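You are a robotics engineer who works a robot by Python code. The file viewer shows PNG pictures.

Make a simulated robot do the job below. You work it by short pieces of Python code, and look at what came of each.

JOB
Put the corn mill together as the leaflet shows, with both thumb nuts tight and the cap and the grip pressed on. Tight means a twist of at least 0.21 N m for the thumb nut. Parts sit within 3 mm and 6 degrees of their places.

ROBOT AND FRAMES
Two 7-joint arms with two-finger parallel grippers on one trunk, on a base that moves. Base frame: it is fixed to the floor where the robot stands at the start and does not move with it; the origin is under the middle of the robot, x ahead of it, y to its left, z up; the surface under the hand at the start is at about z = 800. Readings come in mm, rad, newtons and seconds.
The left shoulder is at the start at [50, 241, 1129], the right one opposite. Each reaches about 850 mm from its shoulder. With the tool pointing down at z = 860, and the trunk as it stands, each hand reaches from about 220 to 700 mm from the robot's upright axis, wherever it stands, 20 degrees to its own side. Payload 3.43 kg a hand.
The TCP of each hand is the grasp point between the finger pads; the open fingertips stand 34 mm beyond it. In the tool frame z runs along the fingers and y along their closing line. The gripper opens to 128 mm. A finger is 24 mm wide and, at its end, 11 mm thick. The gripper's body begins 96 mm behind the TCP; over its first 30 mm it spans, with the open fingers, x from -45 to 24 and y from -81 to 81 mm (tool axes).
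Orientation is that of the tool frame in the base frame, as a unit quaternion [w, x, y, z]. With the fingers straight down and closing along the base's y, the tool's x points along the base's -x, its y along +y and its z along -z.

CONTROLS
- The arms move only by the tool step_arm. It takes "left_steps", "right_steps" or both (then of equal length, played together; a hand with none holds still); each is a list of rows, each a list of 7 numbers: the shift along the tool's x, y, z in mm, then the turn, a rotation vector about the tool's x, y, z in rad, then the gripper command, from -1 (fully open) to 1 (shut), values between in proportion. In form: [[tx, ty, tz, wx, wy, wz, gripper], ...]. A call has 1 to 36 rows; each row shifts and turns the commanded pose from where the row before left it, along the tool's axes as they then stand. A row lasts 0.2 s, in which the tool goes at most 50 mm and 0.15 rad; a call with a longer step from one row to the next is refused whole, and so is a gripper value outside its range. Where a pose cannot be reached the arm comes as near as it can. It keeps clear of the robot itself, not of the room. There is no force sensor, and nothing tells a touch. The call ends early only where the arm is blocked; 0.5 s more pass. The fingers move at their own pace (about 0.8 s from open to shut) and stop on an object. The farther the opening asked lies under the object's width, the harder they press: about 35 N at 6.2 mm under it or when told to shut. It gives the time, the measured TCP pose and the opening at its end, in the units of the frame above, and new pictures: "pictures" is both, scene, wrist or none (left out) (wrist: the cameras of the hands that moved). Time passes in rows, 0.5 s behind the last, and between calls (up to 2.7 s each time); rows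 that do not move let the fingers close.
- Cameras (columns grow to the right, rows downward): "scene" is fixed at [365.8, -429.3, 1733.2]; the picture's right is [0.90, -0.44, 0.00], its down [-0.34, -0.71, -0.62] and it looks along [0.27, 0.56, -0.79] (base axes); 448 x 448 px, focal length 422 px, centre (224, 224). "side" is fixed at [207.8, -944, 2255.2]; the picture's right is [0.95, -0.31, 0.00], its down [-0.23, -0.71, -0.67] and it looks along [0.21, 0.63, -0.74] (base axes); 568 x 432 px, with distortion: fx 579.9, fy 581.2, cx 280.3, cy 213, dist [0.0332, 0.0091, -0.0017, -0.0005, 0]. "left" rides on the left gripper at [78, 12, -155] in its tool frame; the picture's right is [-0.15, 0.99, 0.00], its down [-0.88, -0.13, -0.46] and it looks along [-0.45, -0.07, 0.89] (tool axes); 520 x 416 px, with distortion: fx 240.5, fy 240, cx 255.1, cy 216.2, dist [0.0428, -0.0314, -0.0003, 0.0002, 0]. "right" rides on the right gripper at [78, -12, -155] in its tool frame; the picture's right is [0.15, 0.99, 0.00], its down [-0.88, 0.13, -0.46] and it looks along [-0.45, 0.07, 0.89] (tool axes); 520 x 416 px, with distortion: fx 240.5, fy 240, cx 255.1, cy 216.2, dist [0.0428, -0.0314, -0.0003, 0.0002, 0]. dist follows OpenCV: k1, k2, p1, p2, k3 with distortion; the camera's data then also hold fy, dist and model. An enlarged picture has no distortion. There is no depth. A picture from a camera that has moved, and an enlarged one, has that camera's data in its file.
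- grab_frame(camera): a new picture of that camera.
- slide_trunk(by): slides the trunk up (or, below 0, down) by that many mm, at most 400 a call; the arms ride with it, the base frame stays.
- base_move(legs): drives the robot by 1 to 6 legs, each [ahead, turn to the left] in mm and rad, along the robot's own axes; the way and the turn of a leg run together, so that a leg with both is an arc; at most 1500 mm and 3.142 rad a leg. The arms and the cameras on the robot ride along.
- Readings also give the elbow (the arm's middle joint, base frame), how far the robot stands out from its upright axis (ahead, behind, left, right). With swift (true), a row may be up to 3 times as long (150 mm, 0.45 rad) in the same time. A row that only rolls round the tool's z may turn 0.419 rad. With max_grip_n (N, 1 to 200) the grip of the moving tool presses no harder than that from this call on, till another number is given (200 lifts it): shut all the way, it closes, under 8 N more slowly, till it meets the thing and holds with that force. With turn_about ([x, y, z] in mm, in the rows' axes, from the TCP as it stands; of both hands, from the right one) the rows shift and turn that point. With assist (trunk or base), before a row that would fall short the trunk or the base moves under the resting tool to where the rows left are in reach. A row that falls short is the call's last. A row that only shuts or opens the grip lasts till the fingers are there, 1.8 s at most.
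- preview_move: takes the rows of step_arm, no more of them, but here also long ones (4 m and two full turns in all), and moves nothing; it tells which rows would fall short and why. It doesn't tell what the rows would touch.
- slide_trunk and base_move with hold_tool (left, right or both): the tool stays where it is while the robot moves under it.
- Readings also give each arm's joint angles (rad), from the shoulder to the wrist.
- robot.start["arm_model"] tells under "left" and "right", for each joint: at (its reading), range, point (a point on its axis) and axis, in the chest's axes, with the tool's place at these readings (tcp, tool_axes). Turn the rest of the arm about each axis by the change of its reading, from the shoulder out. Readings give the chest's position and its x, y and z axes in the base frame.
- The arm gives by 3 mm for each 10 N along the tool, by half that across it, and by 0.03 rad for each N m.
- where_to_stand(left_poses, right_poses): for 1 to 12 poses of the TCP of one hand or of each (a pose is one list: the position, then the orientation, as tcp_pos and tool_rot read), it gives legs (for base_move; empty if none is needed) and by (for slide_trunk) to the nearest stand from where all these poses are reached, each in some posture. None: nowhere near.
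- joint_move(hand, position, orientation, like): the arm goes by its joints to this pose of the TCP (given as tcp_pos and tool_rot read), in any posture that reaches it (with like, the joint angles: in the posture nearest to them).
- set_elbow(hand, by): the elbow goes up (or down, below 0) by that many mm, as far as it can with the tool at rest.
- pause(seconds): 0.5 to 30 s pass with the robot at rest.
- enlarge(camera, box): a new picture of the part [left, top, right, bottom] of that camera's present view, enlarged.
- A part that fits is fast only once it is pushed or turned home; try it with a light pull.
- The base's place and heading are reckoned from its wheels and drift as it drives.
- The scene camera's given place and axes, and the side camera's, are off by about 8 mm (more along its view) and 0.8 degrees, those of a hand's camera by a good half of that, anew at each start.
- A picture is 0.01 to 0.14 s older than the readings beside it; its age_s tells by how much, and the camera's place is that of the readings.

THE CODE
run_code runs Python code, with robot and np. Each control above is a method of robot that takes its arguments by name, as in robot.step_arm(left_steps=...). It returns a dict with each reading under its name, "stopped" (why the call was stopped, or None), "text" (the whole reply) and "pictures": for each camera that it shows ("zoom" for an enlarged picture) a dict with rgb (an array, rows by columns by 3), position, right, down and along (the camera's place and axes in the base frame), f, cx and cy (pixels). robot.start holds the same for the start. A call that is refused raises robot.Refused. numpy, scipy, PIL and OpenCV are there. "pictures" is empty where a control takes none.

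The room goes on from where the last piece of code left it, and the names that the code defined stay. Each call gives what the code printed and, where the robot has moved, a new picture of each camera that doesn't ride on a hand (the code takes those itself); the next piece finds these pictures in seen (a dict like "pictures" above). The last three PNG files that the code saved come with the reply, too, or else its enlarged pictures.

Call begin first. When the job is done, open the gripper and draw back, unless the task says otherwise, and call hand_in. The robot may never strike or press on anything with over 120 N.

Request:
begin()

```text
The code runs in /workdir/runs/start0.
time: 0.0
left_tcp_pos: [287.7, 333.5, 1051.2]
left_tool_rot: [0.0, 0.001, 1.0, 0.0]
left_width: 127.9
left_joint angles: [0.126, 2.019, 0.284, 2.246, 2.175, -1.592, 0.719]
left_elbow: [51.4, 519.8, 1268.1]
right_tcp_pos: [440.1, 10.5, 1101.9]
right_tool_rot: [0.001, 0.0, 1.0, 0.0]
right_width: 128.0
right_joint angles: [1.883, 0.101, -1.309, 1.307, -1.33, 1.925, -1.852]
right_elbow: [345.2, -252.9, 1228.1]
trunk travel left (down, up): [-300.0, 101.0]
robot x, y, heading: [1.1, 1.2, -0.0]
stands out: [485.0, 280.0, 592.0, 319.0]
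chest position: [0.1, 0.7, 1128.8]
chest axes: [[1.0, 0.0, 0.0], [0.0, 1.0, 0.0], [0.0, 0.0, 1.0]]
at 0 s; pictures: scene, side
```

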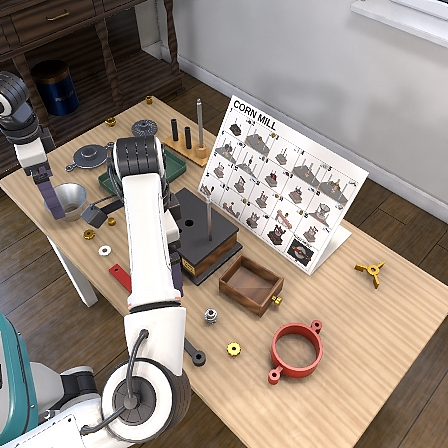

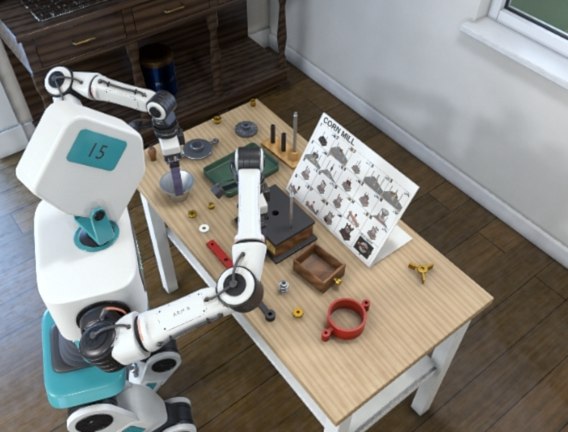

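```python
import json
from PIL import Image
print(robot.start.keys())
print(robot.start["arm_model"])
r=robot.enlarge(camera="scene", box=[190,85,380,275])
print(r['text'])
print(r['pictures']['zoom']['rgb'].shape)
r=robot.enlarge(camera="side", box=[280,105,440,265])
```

```text
dict_keys(['stopped', 'text', 'time', 'left_tcp_pos', 'left_tool_rot', 'left_width', 'left_joint angles', 'left_elbow', 'right_tcp_pos', 'right_tool_rot', 'right_width', 'right_joint angles', 'right_elbow', 'trunk travel left (down, up)', 'robot x, y, heading', 'stands out', 'chest position', 'chest axes', 'pictures', 'arm_model'])
{'left': {'at': [0.12566, 2.01917, 0.28449, 2.24572, 2.17503, -1.59157, 0.71838], 'range': [[-1.15192, 2.96706], [-0.40143, 2.56563], [-2.56563, 2.56563], [0.03491, 2.51327], [-2.86234, 2.86234], [-2.00713, 2.00713], [-3.00197, 3.00197]], 'point': [[50.0, 176.7, 0.0], [50.0, 241.1, 0.0], [44.9, 325.0, 40.0], [51.6, 518.1, 140.7], [134.5, 467.5, 154.1], [288.0, 333.2, 158.4], [288.0, 333.2, 103.4]], 'axis': [[0.0, -1.0, 0.0], [0.9921, 0.0, 0.1254], [0.0544, -0.9012, -0.4301], [0.3869, 0.4161, -0.8229], [-0.7526, 0.6581, -0.0211], [-0.6582, -0.7528, 0.0004], [0.0, 0.0005, 1.0]], 'slides': [False, False, False, False, False, False, False], 'tcp': [288.0, 333.1, -77.6], 'tool_axes': [[-1.0, 0.0001, 0.0], [0.0001, 1.0, -0.0005], [0.0, -0.0005, -1.0]]}, 'right': {'at': [1.88408, 0.10123, -1.30865, 1.30655, -1.33064, 1.92492, -1.85232], 'range': [[-1.15192, 2.96706], [-0.40143, 2.56563], [-2.56563, 2.56563], [0.03491, 2.51327], [-2.86234, 2.86234], [-2.00713, 2.00713], [-3.00197, 3.00197]], 'point': [[50.0, -176.8, 0.0], [50.0, -241.2, 0.0], [138.0, -250.6, 28.5], [343.7, -253.3, 100.6], [386.8, -173.7, 138.4], [439.8, 10.1, 209.2], [439.8, 10.1, 154.2]], 'axis': [[0.0, -1.0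, 0.0], [0.3081, 0.0, -0.9513], [0.9465, -0.1011, 0.3065], [-0.3225, -0.2578, 0.9108], [0.2598, 0.9011, 0.3471], [-0.9608, 0.2772, -0.0006], [0.0007, 0.0001, -1.0]], 'slides': [False, False, False, False, False, False, False], 'tcp': [440.0, 10.1, -26.8], 'tool_axes': [[-1.0, -0.0007, -0.0007], [-0.0007, 1.0, 0.0001], [0.0007, 0.0001, -1.0]]}}
2.36 times; it has an f, cx and cy of its own
(448, 448, 3)
at 0 s; pictures: 002_zoom.png, 003_zoom.png
```

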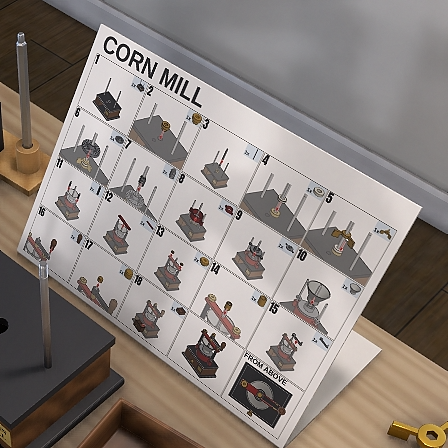

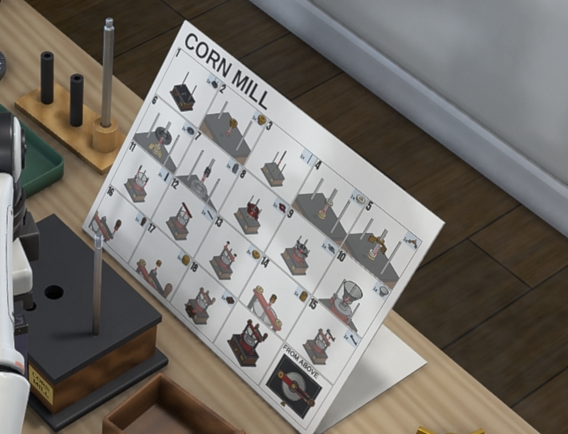

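```python
def save(img,name,scale=1):
    im=Image.fromarray(np.asarray(img).astype(np.uint8))
    if scale!=1: im=im.resize((int(im.width*scale),int(im.height*scale)),Image.LANCZOS)
    im.save(name)
def zoom(cam,box):
    r=robot.enlarge(camera=cam,box=[int(b) for b in box]); return r['pictures']['zoom']
ims=[zoom('scene',b)['rgb'] for b in ([215,100,290,175],[275,130,350,205],[195,145,270,220],[260,190,335,265])]
save(np.vstack([np.hstack(ims[:2]),np.hstack(ims[2:])]),'a.png',1.5)
l=robot.grab_frame(camera='left')['pictures']['left']; r=robot.grab_frame(camera='right')['pictures']['right']
save(l['rgb'],'l.png',2); save(r['rgb'],'r.png',2)
print({k:v for k,v in l.items() if k!='rgb'})
print({k:v for k,v in r.items() if k!='rgb'})
```

```text
{'position': array([ 210.8,  343.8, 1205.5]), 'right': array([ 1.458e-01,  9.893e-01, -9.000e-04]), 'down': array([ 0.8804, -0.1294,  0.4561]), 'along': array([ 0.4511, -0.0673, -0.8899]), 'f': 240.5, 'cx': 255.1, 'cy': 216.2, 'fy': 240.0, 'dist': array([ 0.0428, -0.0314, -0.0003,  0.0002,  0.    ]), 'model': 'radial', 'age_s': 0.102}
{'position': array([ 3.6190e+02, -3.0000e-01,  1.2583e+03]), 'right': array([-1.479e-01,  9.890e-01,  3.000e-04]), 'down': array([0.8799, 0.1314, 0.4566]), 'along': array([ 0.4515,  0.0678, -0.8896]), 'f': 240.5, 'cx': 255.1, 'cy': 216.2, 'fy': 240.0, 'dist': array([ 0.0428, -0.0314, -0.0003,  0.0002,  0.    ]), 'model': 'radial', 'age_s': 0.121}
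at 0 s; pictures: a.png, l.png, r.png
```

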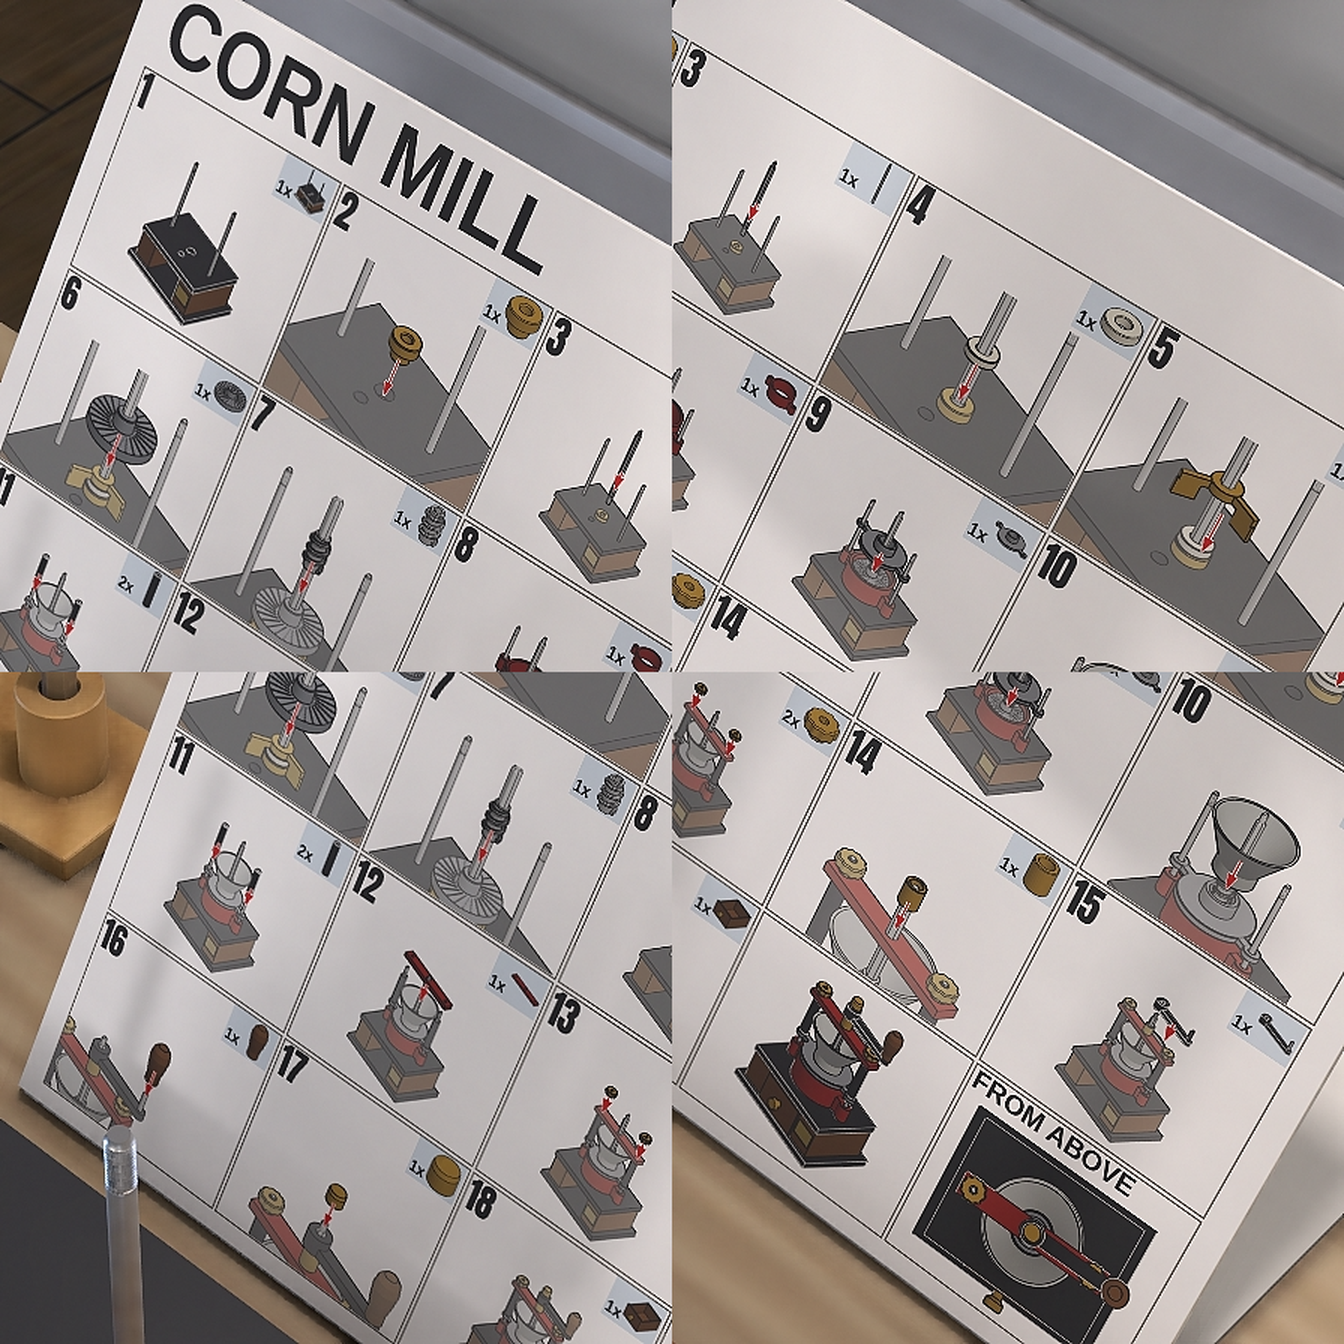

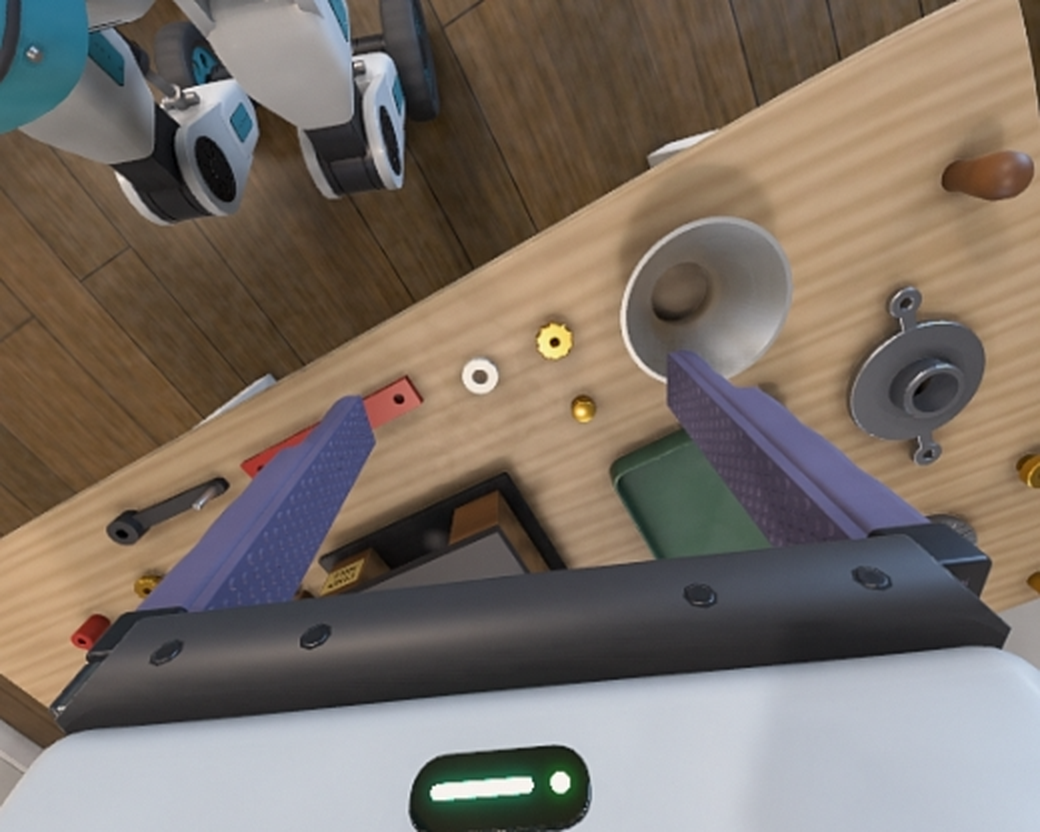

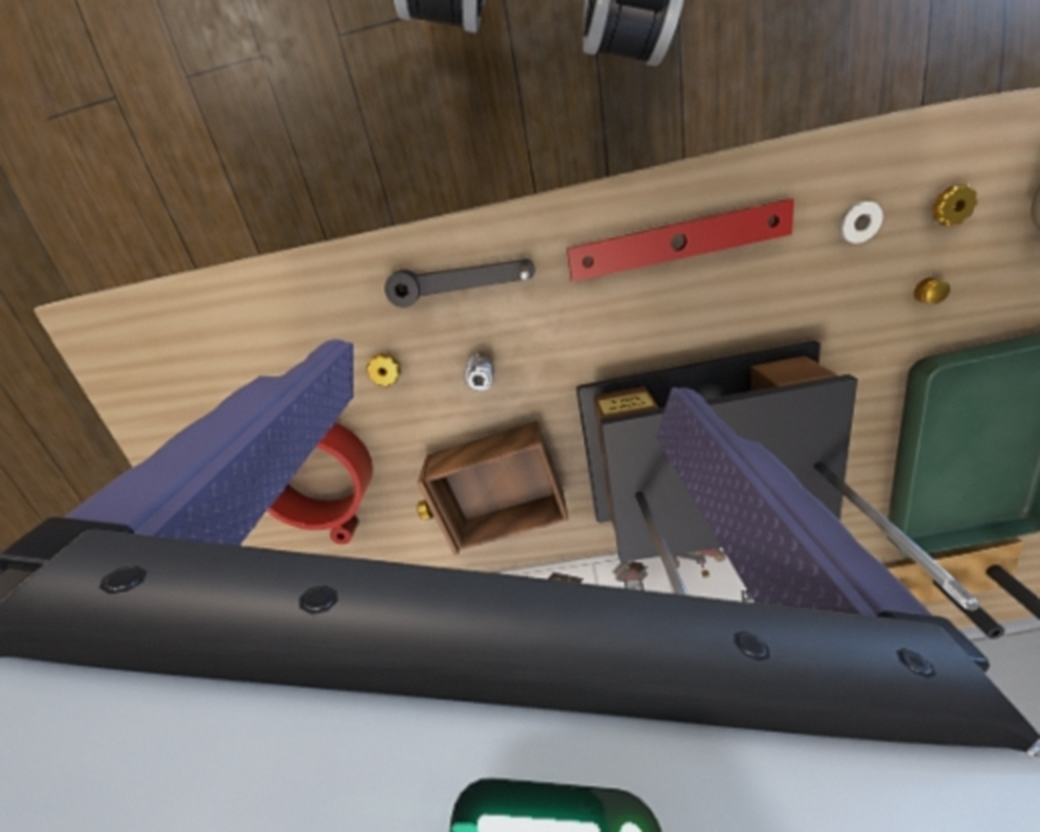

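```python
import cv2
from scipy.spatial.transform import Rotation as Rot
def ray(p,u,v):
    if p.get('dist') is not None:
        K=np.array([[p['f'],0,p['cx']],[0,p.get('fy',p['f']),p['cy']],[0,0,1]])
        x,y=cv2.undistortPoints(np.array([[[u,v]]],float),K,np.array(p['dist']))[0,0]
    else:
        x=(u-p['cx'])/p['f']; y=(v-p['cy'])/p.get('fy',p['f'])
    d=x*np.array(p['right'])+y*np.array(p['down'])+np.array(p['along'])
    return np.array(p['position'],float), d/np.linalg.norm(d)
def proj(p,P):
    P=np.atleast_2d(P)-np.array(p['position'])
    x=P@p['right']; y=P@p['down']; z=P@p['along']
    x=x/z;y=y/z
    if p.get('dist') is not None:
        k1,k2,p1,p2,k3=p['dist']; r2=x*x+y*y; s=1+k1*r2+k2*r2**2+k3*r2**3
        x,y=x*s+2*p1*x*y+p2*(r2+2*x*x), y*s+p1*(r2+2*y*y)+2*p2*x*y
    return np.stack([p['f']*x+p['cx'],p.get('fy',p['f'])*y+p['cy']],-1)
def onz(p,u,v,z):
    o,d=ray(p,u,v); return o+d*(z-o[2])/d[2]
sc=robot.grab_frame(camera='scene')['pictures']['scene']
print({k:v for k,v in sc.items() if k!='rgb'})
z=zoom('scene',[190,85,380,275]); print({k:v for k,v in z.items() if k!='rgb'})
# corners in this zoom
src=np.array([[101,23],[421,205],[284,446],[18,252]],float)
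src=src/448*190+[190,85]
W,H=2000,1700
Hm=cv2.getPerspectiveTransform(np.float32([[0,0],[W,0],[W,H],[0,H]]),np.float32(src))
out=np.zeros((H,W,3),np.uint8)
for x0 in (190,250,310):
  for y0 in (85,145,205):
    zz=zoom('scene',[x0,y0,x0+72,y0+72]); s=zz['f']/sc['f']
    A=np.array([[s,0,zz['cx']-s*sc['cx']],[0,s,zz['cy']-s*sc['cy']],[0,0,1]])
    w=cv2.warpPerspective(zz['rgb'],A@Hm,(W,H),flags=cv2.INTER_CUBIC|cv2.WARP_INVERSE_MAP)
    m=cv2.warpPerspective(np.ones((448,448),np.uint8),A@Hm,(W,H),flags=cv2.INTER_NEAREST|cv2.WARP_INVERSE_MAP)
    m=cv2.erode(m,np.ones((9,9),np.uint8))>0
    out[m]=w[m]
save(out,'leaf.png')
```

```text
{'position': array([ 365.8, -429.3, 1733.2]), 'right': array([ 0.8995, -0.4369,  0.    ]), 'down': array([-0.3433, -0.7068, -0.6185]), 'along': array([ 0.2702,  0.5563, -0.7858]), 'f': 421.5, 'cx': 224.0, 'cy': 224.0, 'age_s': 0.113}
{'position': array([ 365.8, -429.3, 1733.2]), 'right': array([ 0.8995, -0.4369,  0.    ]), 'down': array([-0.3433, -0.7068, -0.6185]), 'along': array([ 0.2702,  0.5563, -0.7858]), 'f': 993.9, 'cx': 80.2, 'cy': 327.7, 'age_s': 0.113}
at 0 s; pictures: leaf.png
```

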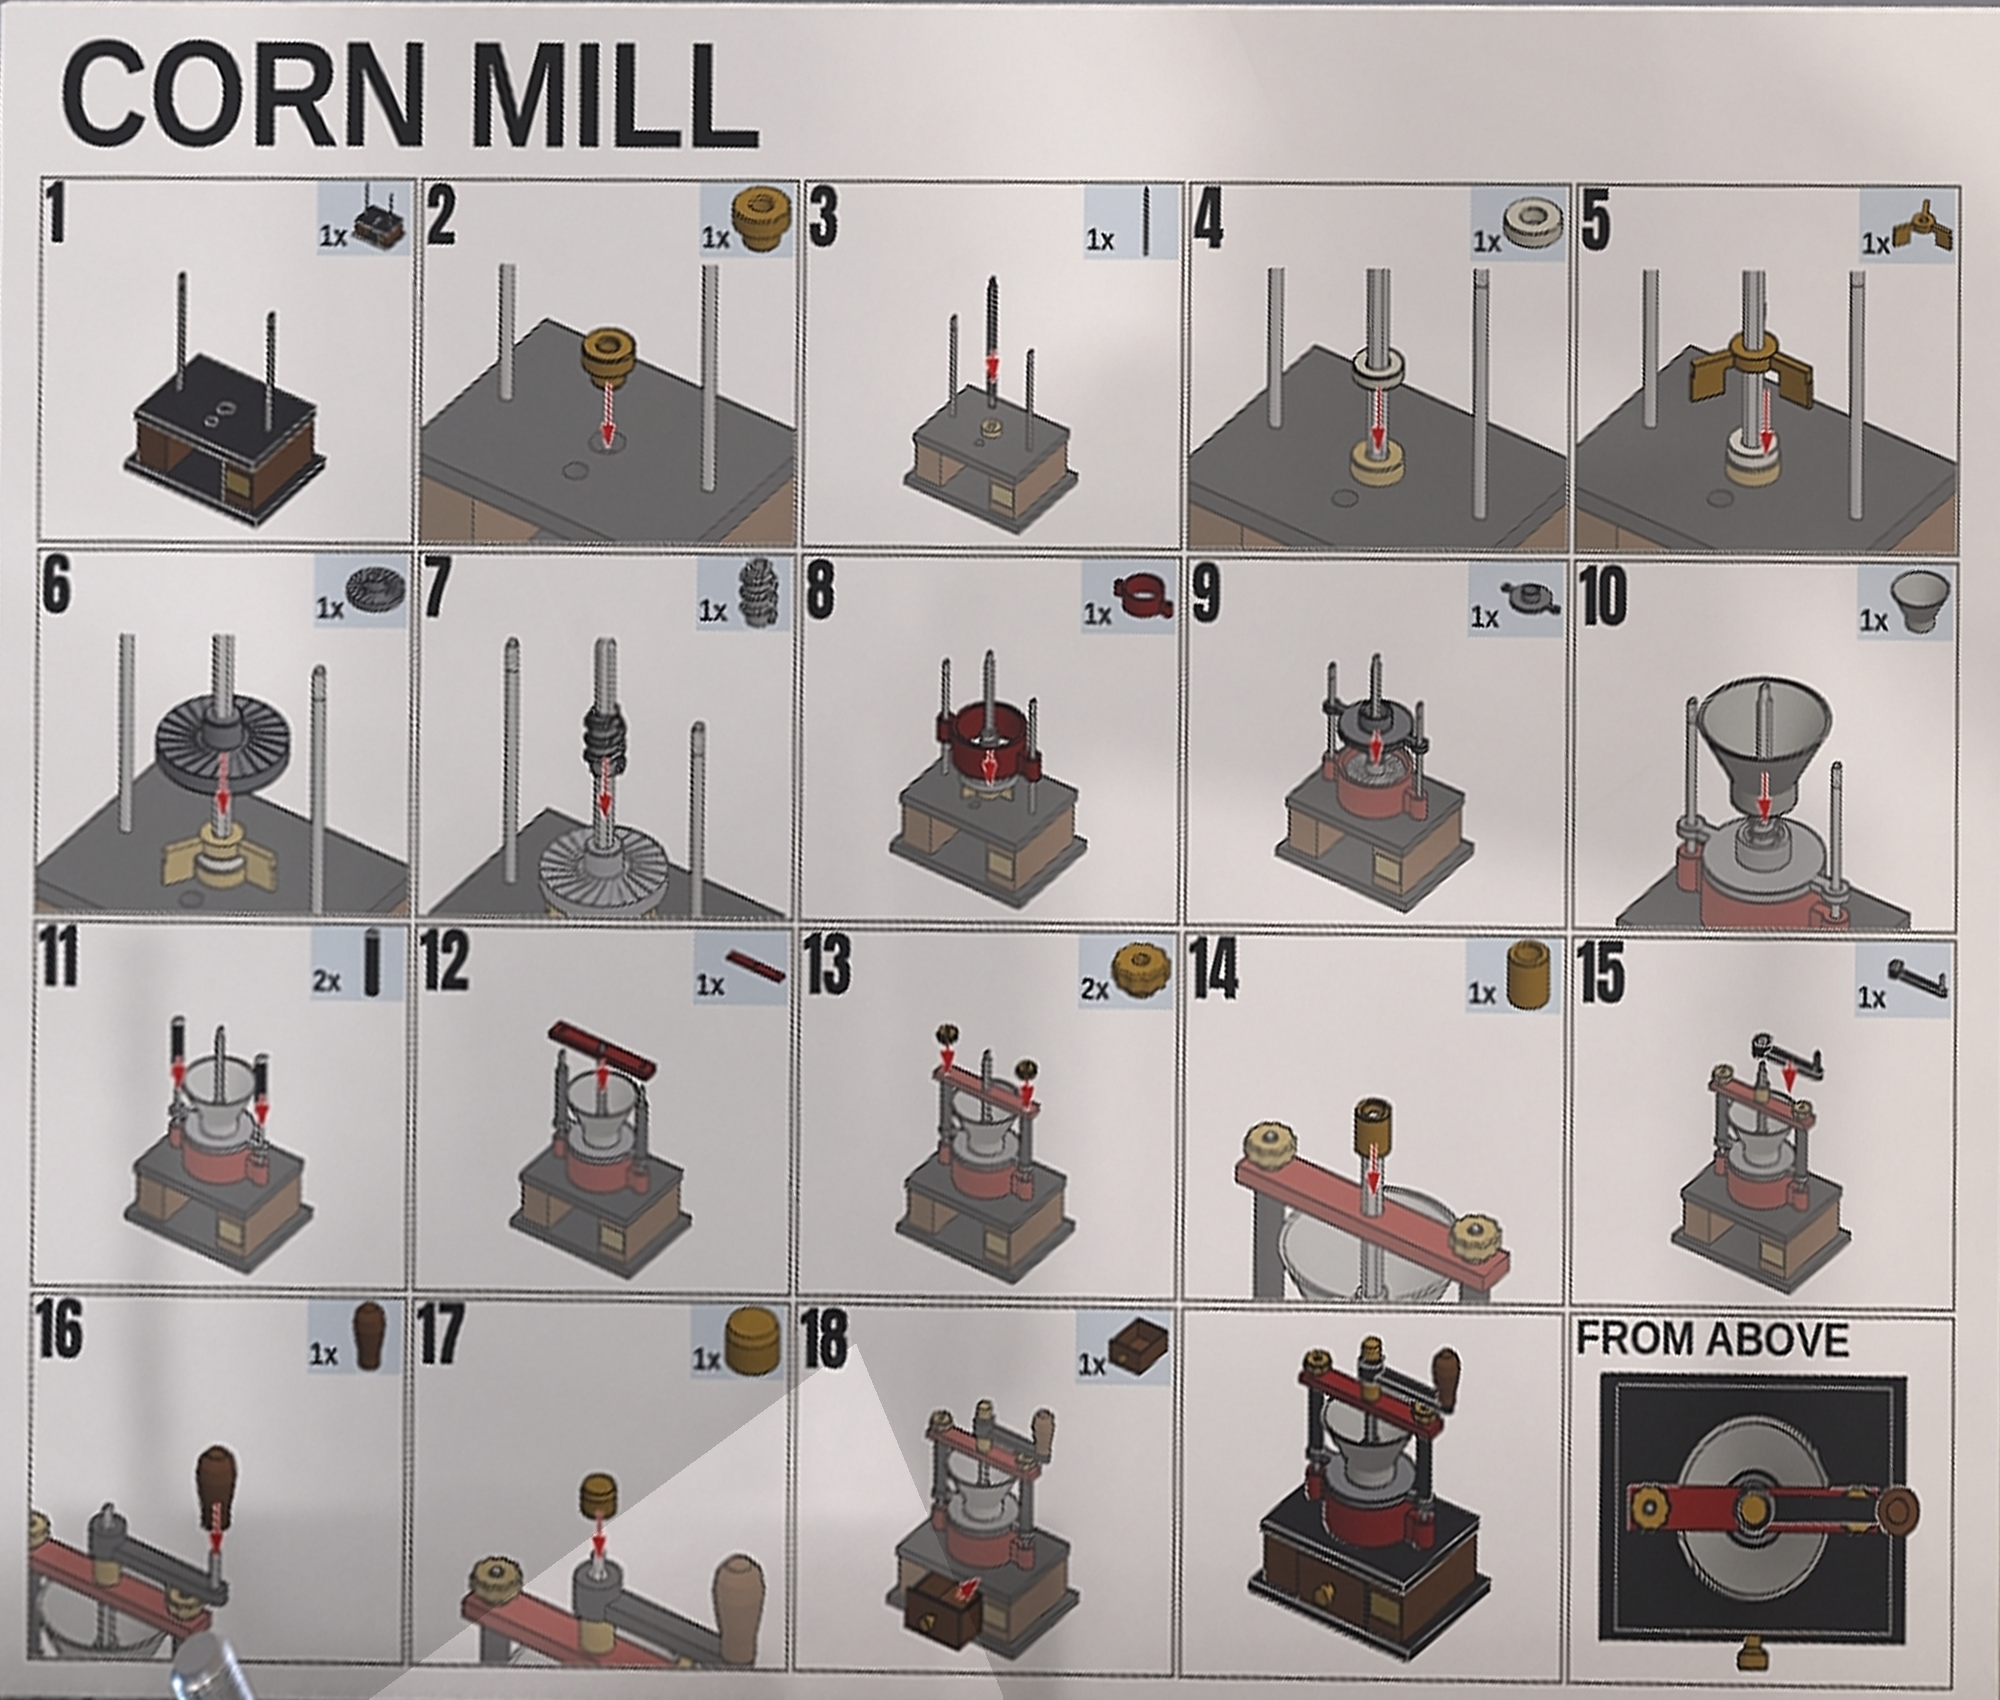

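```python
pts={'sweeper':(373,271),'ring':(297,352),'drawer':(250,292),'nutR':(234,350),'auger':(211,319),'crank':(199,358),'washer':(105,251),'nutL':(90,235),'cap':(112,223),'hopper':(70,210),'upper':(91,157),'burr':(144,128),'b1':(111,123),'b2':(150,101),'shaft':(201,155),'sp1':(175,141),'sp2':(188,150),'tab1':(0,178),'tab2':(447,287)}
for k,(u,v) in pts.items(): print(k,onz(sc,u,v,805).round(0))
ims=[zoom('scene',b)['rgb'] for b in ([95,85,170,160],[150,90,225,165],[40,135,115,210],[70,200,145,275])]
save(np.vstack([np.hstack(ims[:2]),np.hstack(ims[2:])]),'a.png',1.5)
ims=[zoom('scene',b)['rgb'] for b in ([335,235,410,310],[260,312,335,387],[215,248,290,323],[175,300,250,375])]
save(np.vstack([np.hstack(ims[:2]),np.hstack(ims[2:])]),'b.png',1.5)
```

```text
sweeper [963. -79. 805.]
ring [ 673. -176.  805.]
drawer [649.   6. 805.]
nutR [ 546. -109.  805.]
auger [531. -17. 805.]
crank [468. -92. 805.]
washer [359. 284. 805.]
nutL [337. 354. 805.]
cap [404. 368. 805.]
hopper [309. 468. 805.]
upper [421. 660. 805.]
burr [622. 722. 805.]
b1 [528. 798. 805.]
b2 [692. 858. 805.]
shaft [742. 514. 805.]
sp1 [692. 614. 805.]
sp2 [713. 554. 805.]
tab1 [146. 689. 805.]
tab2 [1100. -197.  805.]
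at 0 s; pictures: a.png, b.png
```

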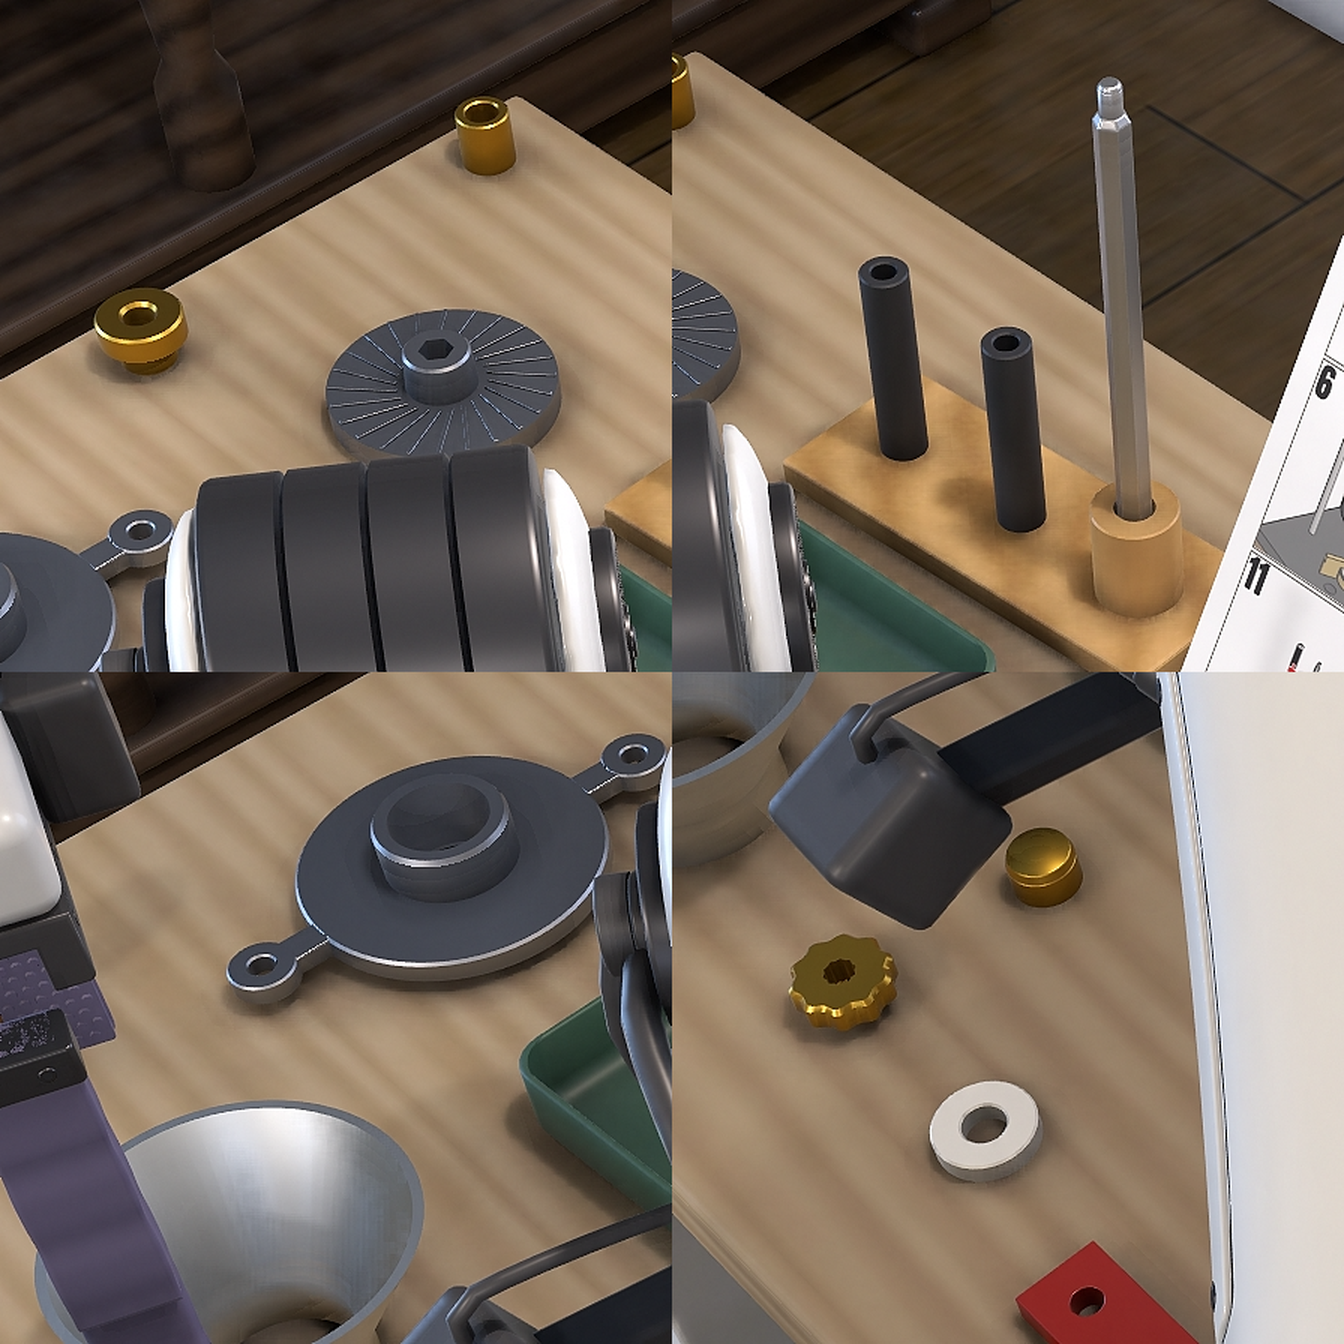

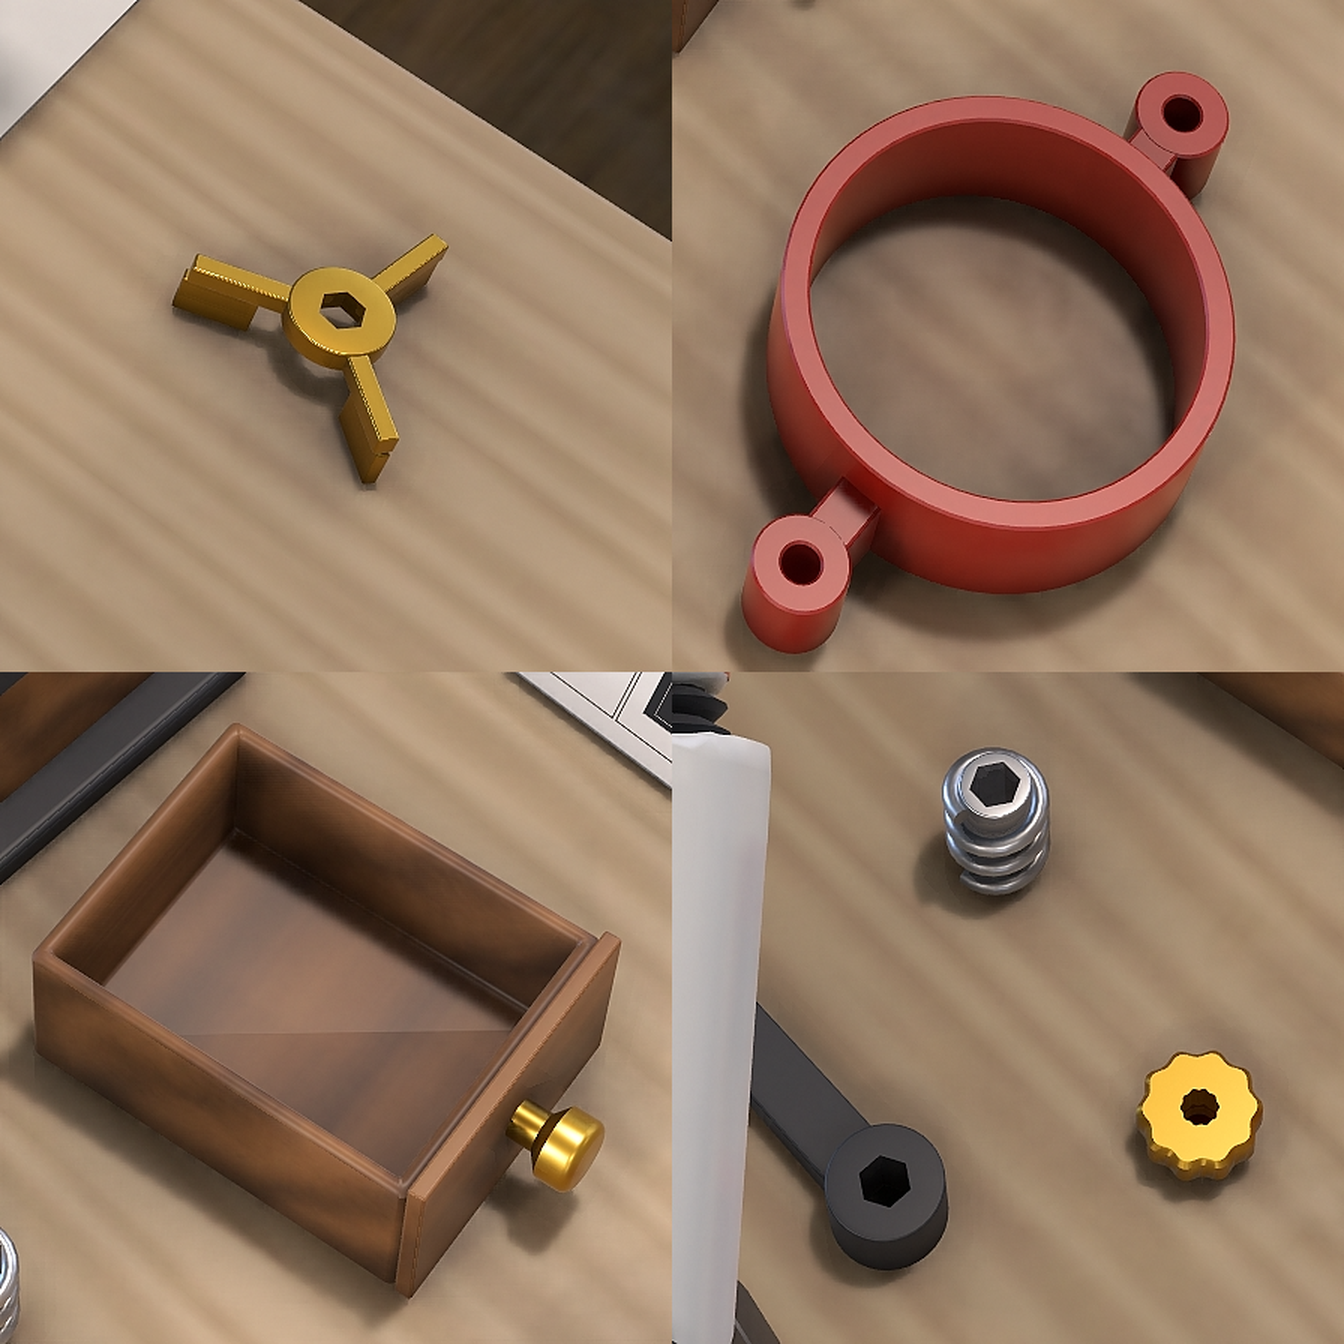

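```python
import time
t=time.time()
a=zoom('side',[0,170,330,432]); print(a['rgb'].shape,time.time()-t)
b=zoom('side',[260,260,500,432]); print(b['rgb'].shape)
t=time.time()
c=zoom('left',[0,0,300,240]); print(c['rgb'].shape,time.time()-t, {k:v for k,v in c.items() if k!='rgb'})
save(a['rgb'],'a.png',2);save(b['rgb'],'b.png',1.5);save(c['rgb'],'c.png',2)
import os; print(os.cpu_count())
```

```text
(434, 568, 3) 1.3045125007629395
(434, 568, 3)
(417, 520, 3) 0.8073947429656982 {'position': array([ 210.8,  343.8, 1205.5]), 'right': array([ 1.458e-01,  9.893e-01, -9.000e-04]), 'down': array([ 0.8804, -0.1294,  0.4561]), 'along': array([ 0.4511, -0.0673, -0.8899]), 'f': 396.9, 'cx': 445.7, 'cy': 377.8, 'age_s': 0.102}
2
at 0 s; pictures: a.png, b.png, c.png
```

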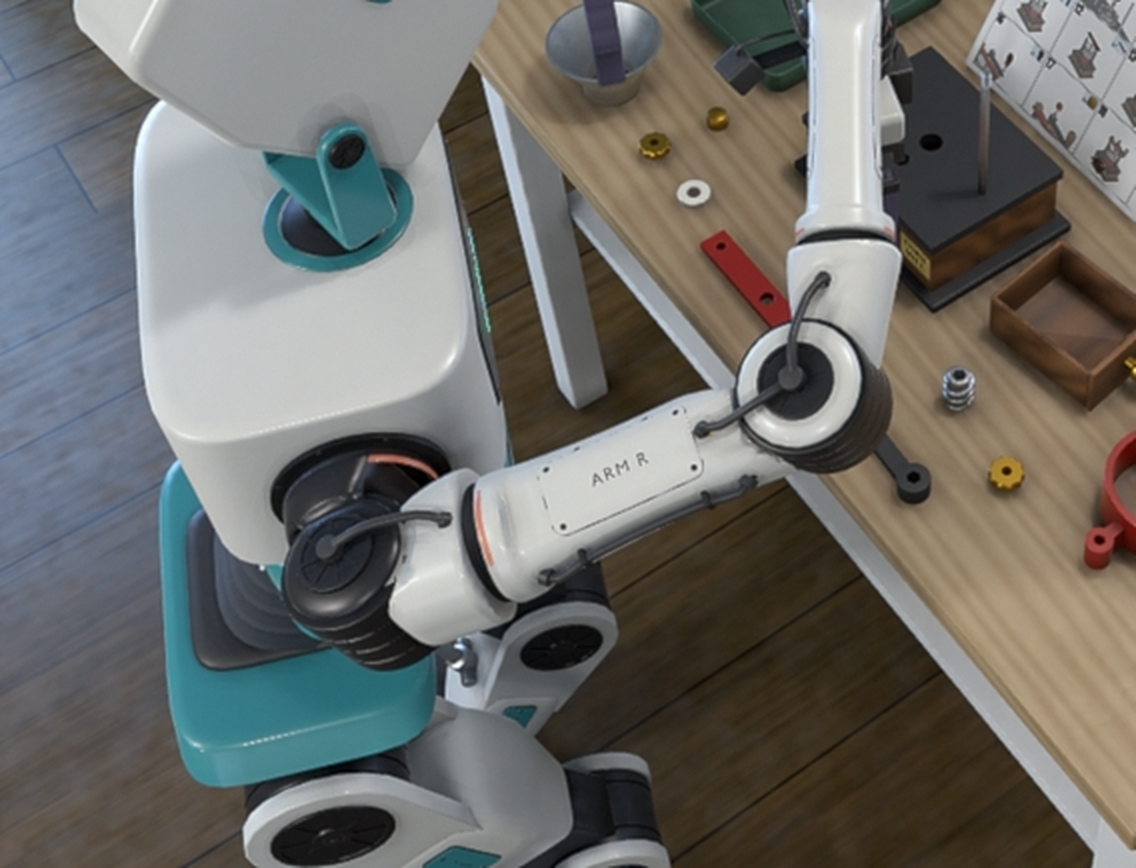

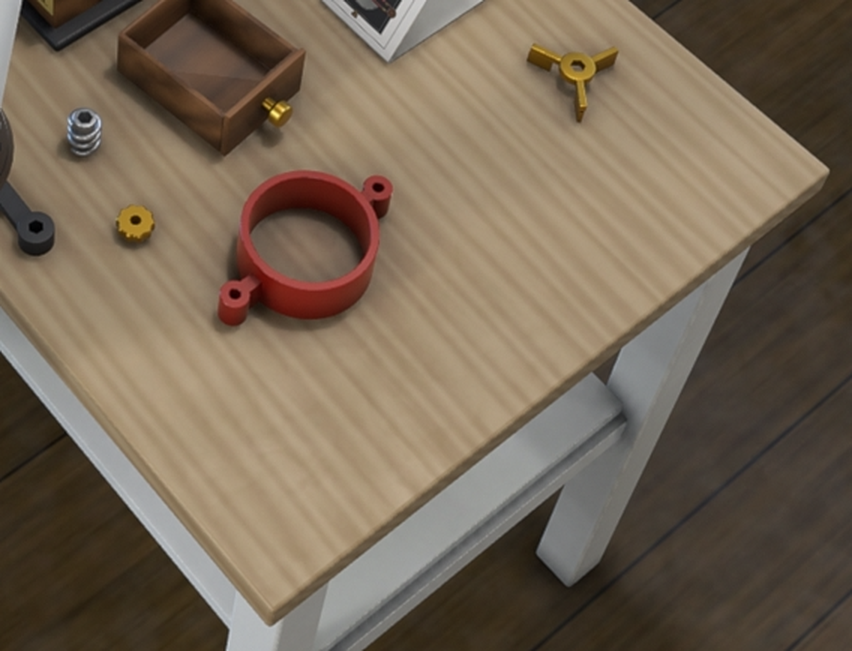

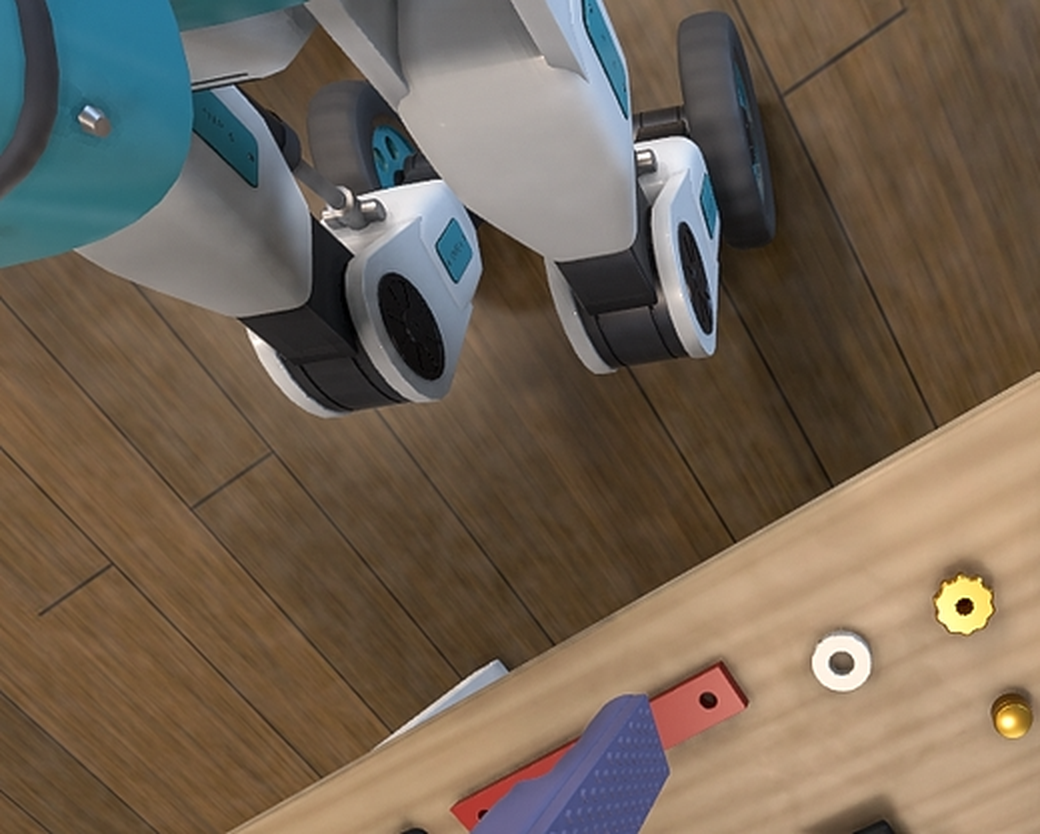

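```python
lib=r'''
import numpy as np, cv2, time
from PIL import Image
from scipy.spatial.transform import Rotation as Rot
from scipy.optimize import least_squares
np.set_printoptions(precision=2,suppress=True,linewidth=160)
def q2R(q): return Rot.from_quat([q[1],q[2],q[3],q[0]]).as_matrix()
def R2q(R):
    q=Rot.from_matrix(R).as_quat(); return [float(q[3]),float(q[0]),float(q[1]),float(q[2])]
def rv(R): return Rot.from_matrix(R).as_rotvec()
def Rv(v): return Rot.from_rotvec(v).as_matrix()
def Rz(d): return Rv([0,0,np.radians(d)])
def Ry(d): return Rv([0,np.radians(d),0])
def Rx(d): return Rv([np.radians(d),0,0])
def A(*x): return np.array(x,float)
def ori(yaw,tilt,camtop=True):
    # fingers point along heading yaw (deg), tilted from straight down by tilt; camtop: camera on the far/upper side
    R=np.diag([1.,-1,-1]) if camtop else np.diag([-1.,1,-1])
    return Rz(yaw)@Ry(-tilt)@R
def w2g(w): return float(np.clip(1-2*w/128.,-1,1))
def meas(h,r=None):
    r=r or ST['last']; return np.array(r[h+'_tcp_pos'],float), q2R(r[h+'_tool_rot'])
def note(r):
    if 'left_tcp_pos' in r: ST['last']=r
    return r
def mkrows(p0,R0,poses,g):
    rows=[]
    for i,(p,R) in enumerate(poses):
        gi=g[i] if np.ndim(g) else g
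        rows.append([float(x) for x in np.r_[R0.T@(p-p0),rv(R0.T@R),gi]]); p0,R0=p,R
    return rows
def interp(p0,R0,p1,R1,mm=30,rad=0.12,ease=True):
    w=rv(R0.T@R1); n=max(1,int(np.ceil(max(np.linalg.norm(p1-p0)/mm,np.linalg.norm(w)/rad)-1e-9)))
    s=np.arange(1,n+1)/n
    if ease and n>=3:
        d=np.r_[0.35,np.ones(n-1),0.45,0.2]; s=np.cumsum(d)/d.sum()
    return [(p0+(p1-p0)*t,R0@Rv(w*t)) for t in s]
def fk(h,q,chest=None):
    m=AM[h]; R=np.eye(3); p=np.zeros(3); pts=[]
    for i in range(7):
        a=np.array(m['axis'][i]); a=a/np.linalg.norm(a); c=np.array(m['point'][i])
        pts.append(R@c+p)
        Ri=Rv(a*(q[i]-m['at'][i])); p=p+R@(c-Ri@c); R=R@Ri
    tp=R@np.array(m['tcp'])+p; tR=R@np.array(m['tool_axes']).T
    if chest is not None:
        cp,cR=chest; return cp+cR@tp,cR@tR,[cp+cR@x for x in pts]
    return tp,tR,pts
def chest_now():
    r=ST['last']; return np.array(r['chest position'],float),np.array(r['chest axes'],float).T
def ik(h,p,R,chest=None,q0=None,tries=12,marg=0.05):
    chest=chest or chest_now(); rg=np.array(AM[h]['range']); lo=rg[:,0]+marg; hi=rg[:,1]-marg
    mid=(lo+hi)/2; out=[]; rs=np.random.RandomState(0)
    for t in range(tries):
        s=np.clip(q0,lo+1e-3,hi-1e-3) if (q0 is not None and t==0) else lo+(hi-lo)*rs.uniform(.1,.9,7)
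        def f(q):
            tp,tR,_=fk(h,q,chest); return np.r_[tp-p,200*rv(R.T@tR),1.0*(q-mid)/(hi-lo)*2]
        o=least_squares(f,s,bounds=(lo,hi),max_nfev=40)
        e=np.linalg.norm(o.fun[:6]); out.append((e,o.x,np.min(np.minimum(o.x-lo,hi-o.x))+marg,fk(h,o.x,chest)[2][3]))
    out.sort(key=lambda x:(x[0]>1,-x[2] if x[0]<=1 else x[0])); return out
'''
open('lib0.py','w').write(lib); exec(lib)
AM=robot.start['arm_model']; ST={'last':robot.start}
CMD={h:meas(h) for h in ('left','right')}; GR={'left':-1.0,'right':-1.0}
r=note(robot.step_arm(left_steps=[[0,0,-30,0,0,0,-1]]*4,right_steps=[[0,0,-15,0,0,0,-1]]*4))
print(r['text'])
print(repr(r['left_tcp_pos']),repr(r['left_tool_rot']))
for h in ('left','right'):
    print(fk(h,r[h+'_joint angles'],chest_now())[0])
```

```text
time: 1.3
left_tcp_pos: [289.1, 333.5, 1172.1]
left_tool_rot: [0.0, 0.002, 1.0, -0.001]
left_width: 127.9
left_joint angles: [0.134, 2.218, 0.473, 1.939, 2.419, -1.805, 0.592]
left_elbow: [40.0, 483.4, 1322.6]
right_tcp_pos: [439.2, 11.1, 1161.3]
right_tool_rot: [0.001, 0.0, 1.0, 0.0]
right_width: 128.0
right_joint angles: [2.131, 0.063, -1.497, 1.129, -1.091, 1.89, -1.976]
right_elbow: [313.6, -243.2, 1294.6]
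left joints allow a turn about the tool's z of: [3.665, -2.618]
right joints allow a turn about the tool's z of: [5.411, -1.047]
trunk travel left (down, up): [-300.0, 101.0]
robot x, y, heading: [1.1, 1.2, -0.0]
stands out: [485.0, 280.0, 558.0, 304.0]
chest position: [0.3, 0.7, 1128.9]
chest axes: [[1.0, 0.0, -0.0002], [0.0, 1.0, 0.0], [0.0002, 0.0, 1.0]]
[289.1, 333.5, 1172.1] [0.0, 0.002, 1.0, -0.001]
[ 288.54  333.65 1171.83]
[ 440.11   12.   1161.9 ]
at 1 s; pictures: scene, side
```

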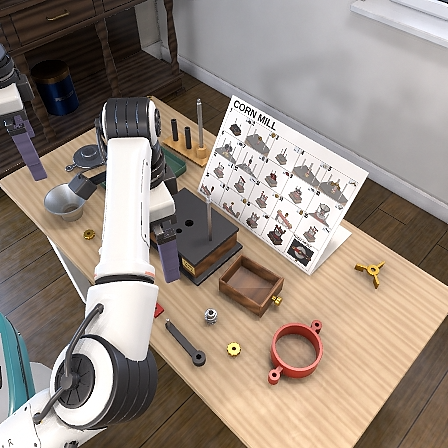

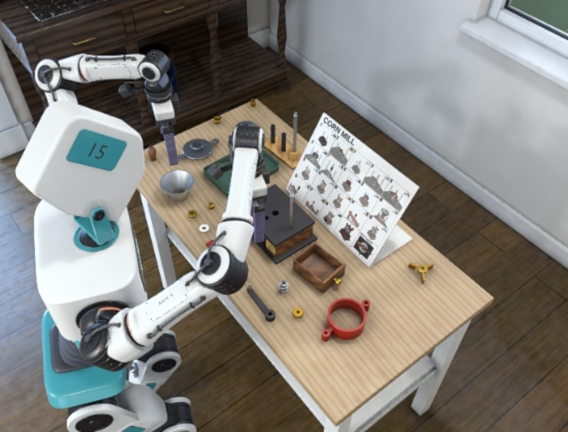

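```python
TH=18.0
def uv2(u,v,z): return Rz(TH)@A(u,v,z)
def reach(h,base,P,yaw,tilt,cz):
    ch=(uv2(base[0],base[1],cz),Rz(TH+base[2]))
    o=ik(h,uv2(*P),ori(TH+yaw,tilt),ch,tries=3)
    return o[0]
t=time.time()
for base in [(110,0,0),(110,80,0)]:
  for nm,h,P in [('sweeper','right',(890,-374,830)),('bush','left',(749,594,830)),('burr','left',(815,493,830)),('sleeve','left',(923,600,830)),('shaft','left',(864,258,1000))]:
    sh=A(base[0]+50,base[1]+(241 if h=='left' else -241)); d=A(*P[:2])-sh; yaw=np.degrees(np.arctan2(d[1],d[0]))
    s=''
    for tilt in (0,30,45,60):
        o=reach(h,base,P,yaw,tilt,1080); s+=' %d:%.0f/%.2f'%(tilt,o[0],o[2])
    print(base,nm,round(np.linalg.norm(d)),s)
print(time.time()-t)
```

```text
(110, 0, 0) sweeper 742  0:86/0.10 30:10/0.10 45:0/0.66 60:0/0.18
(110, 0, 0) bush 687  0:49/0.10 30:0/0.82 45:0/0.47 60:0/0.05
(110, 0, 0) burr 702  0:59/0.10 30:0/0.68 45:0/0.54 60:0/0.05
(110, 0, 0) sleeve 843  0:156/0.10 30:87/0.10 45:59/0.10 60:39/0.10
(110, 0, 0) shaft 704  0:71/0.10 30:0/0.50 45:0/0.78 60:0/0.40
(110, 80, 0) sweeper 760  0:98/0.10 30:24/0.10 45:0/0.49 60:0/0.27
(110, 80, 0) bush 649  0:25/0.10 30:0/0.78 45:0/0.41 60:0/0.05
(110, 80, 0) burr 677  0:43/0.10 30:0/0.84 45:0/0.52 60:0/0.05
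(110, 80, 0) sleeve 812  0:134/0.10 30:63/0.10 45:33/0.10 60:10/0.10
(110, 80, 0) shaft 707  0:73/0.10 30:0/0.45 45:0/0.82 60:0/0.43
16.117635011672974
at 1 s; pictures: none, as the robot has not moved
```

```python
r=note(robot.base_move(legs=[[0,np.radians(46)],[115,0],[0,np.radians(-28)]]))
print(r['text'])
l=robot.grab_frame(camera='left')['pictures']['left']; rr=robot.grab_frame(camera='right')['pictures']['right']
save(np.hstack([l['rgb'],rr['rgb']]),'l.png',1.5)
```

```text
time: 6.1
left_tcp_pos: [254.7, 485.9, 1171.6]
left_tool_rot: [0.0, -0.153, 0.988, -0.001]
left_width: 127.9
left_joint angles: [0.136, 2.217, 0.471, 1.941, 2.421, -1.805, 0.593]
left_elbow: [-25.0, 555.2, 1321.6]
right_tcp_pos: [497.5, 226.2, 1162.2]
right_tool_rot: [0.0, -0.154, 0.988, -0.001]
right_width: 128.0
right_joint angles: [2.129, 0.065, -1.494, 1.131, -1.093, 1.89, -1.976]
right_elbow: [453.0, -55.9, 1296.7]
trunk travel left (down, up): [-300.0, 101.0]
robot x, y, heading: [79.8, 79.5, 0.304]
stands out: [485.0, 280.0, 558.0, 304.0]
chest position: [81.4, 82.0, 1128.4]
chest axes: [[0.9533, 0.302, 0.0002], [-0.302, 0.9533, -0.0003], [-0.0002, 0.0002, 1.0]]
at 6 s; pictures: scene, side, l.png
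```

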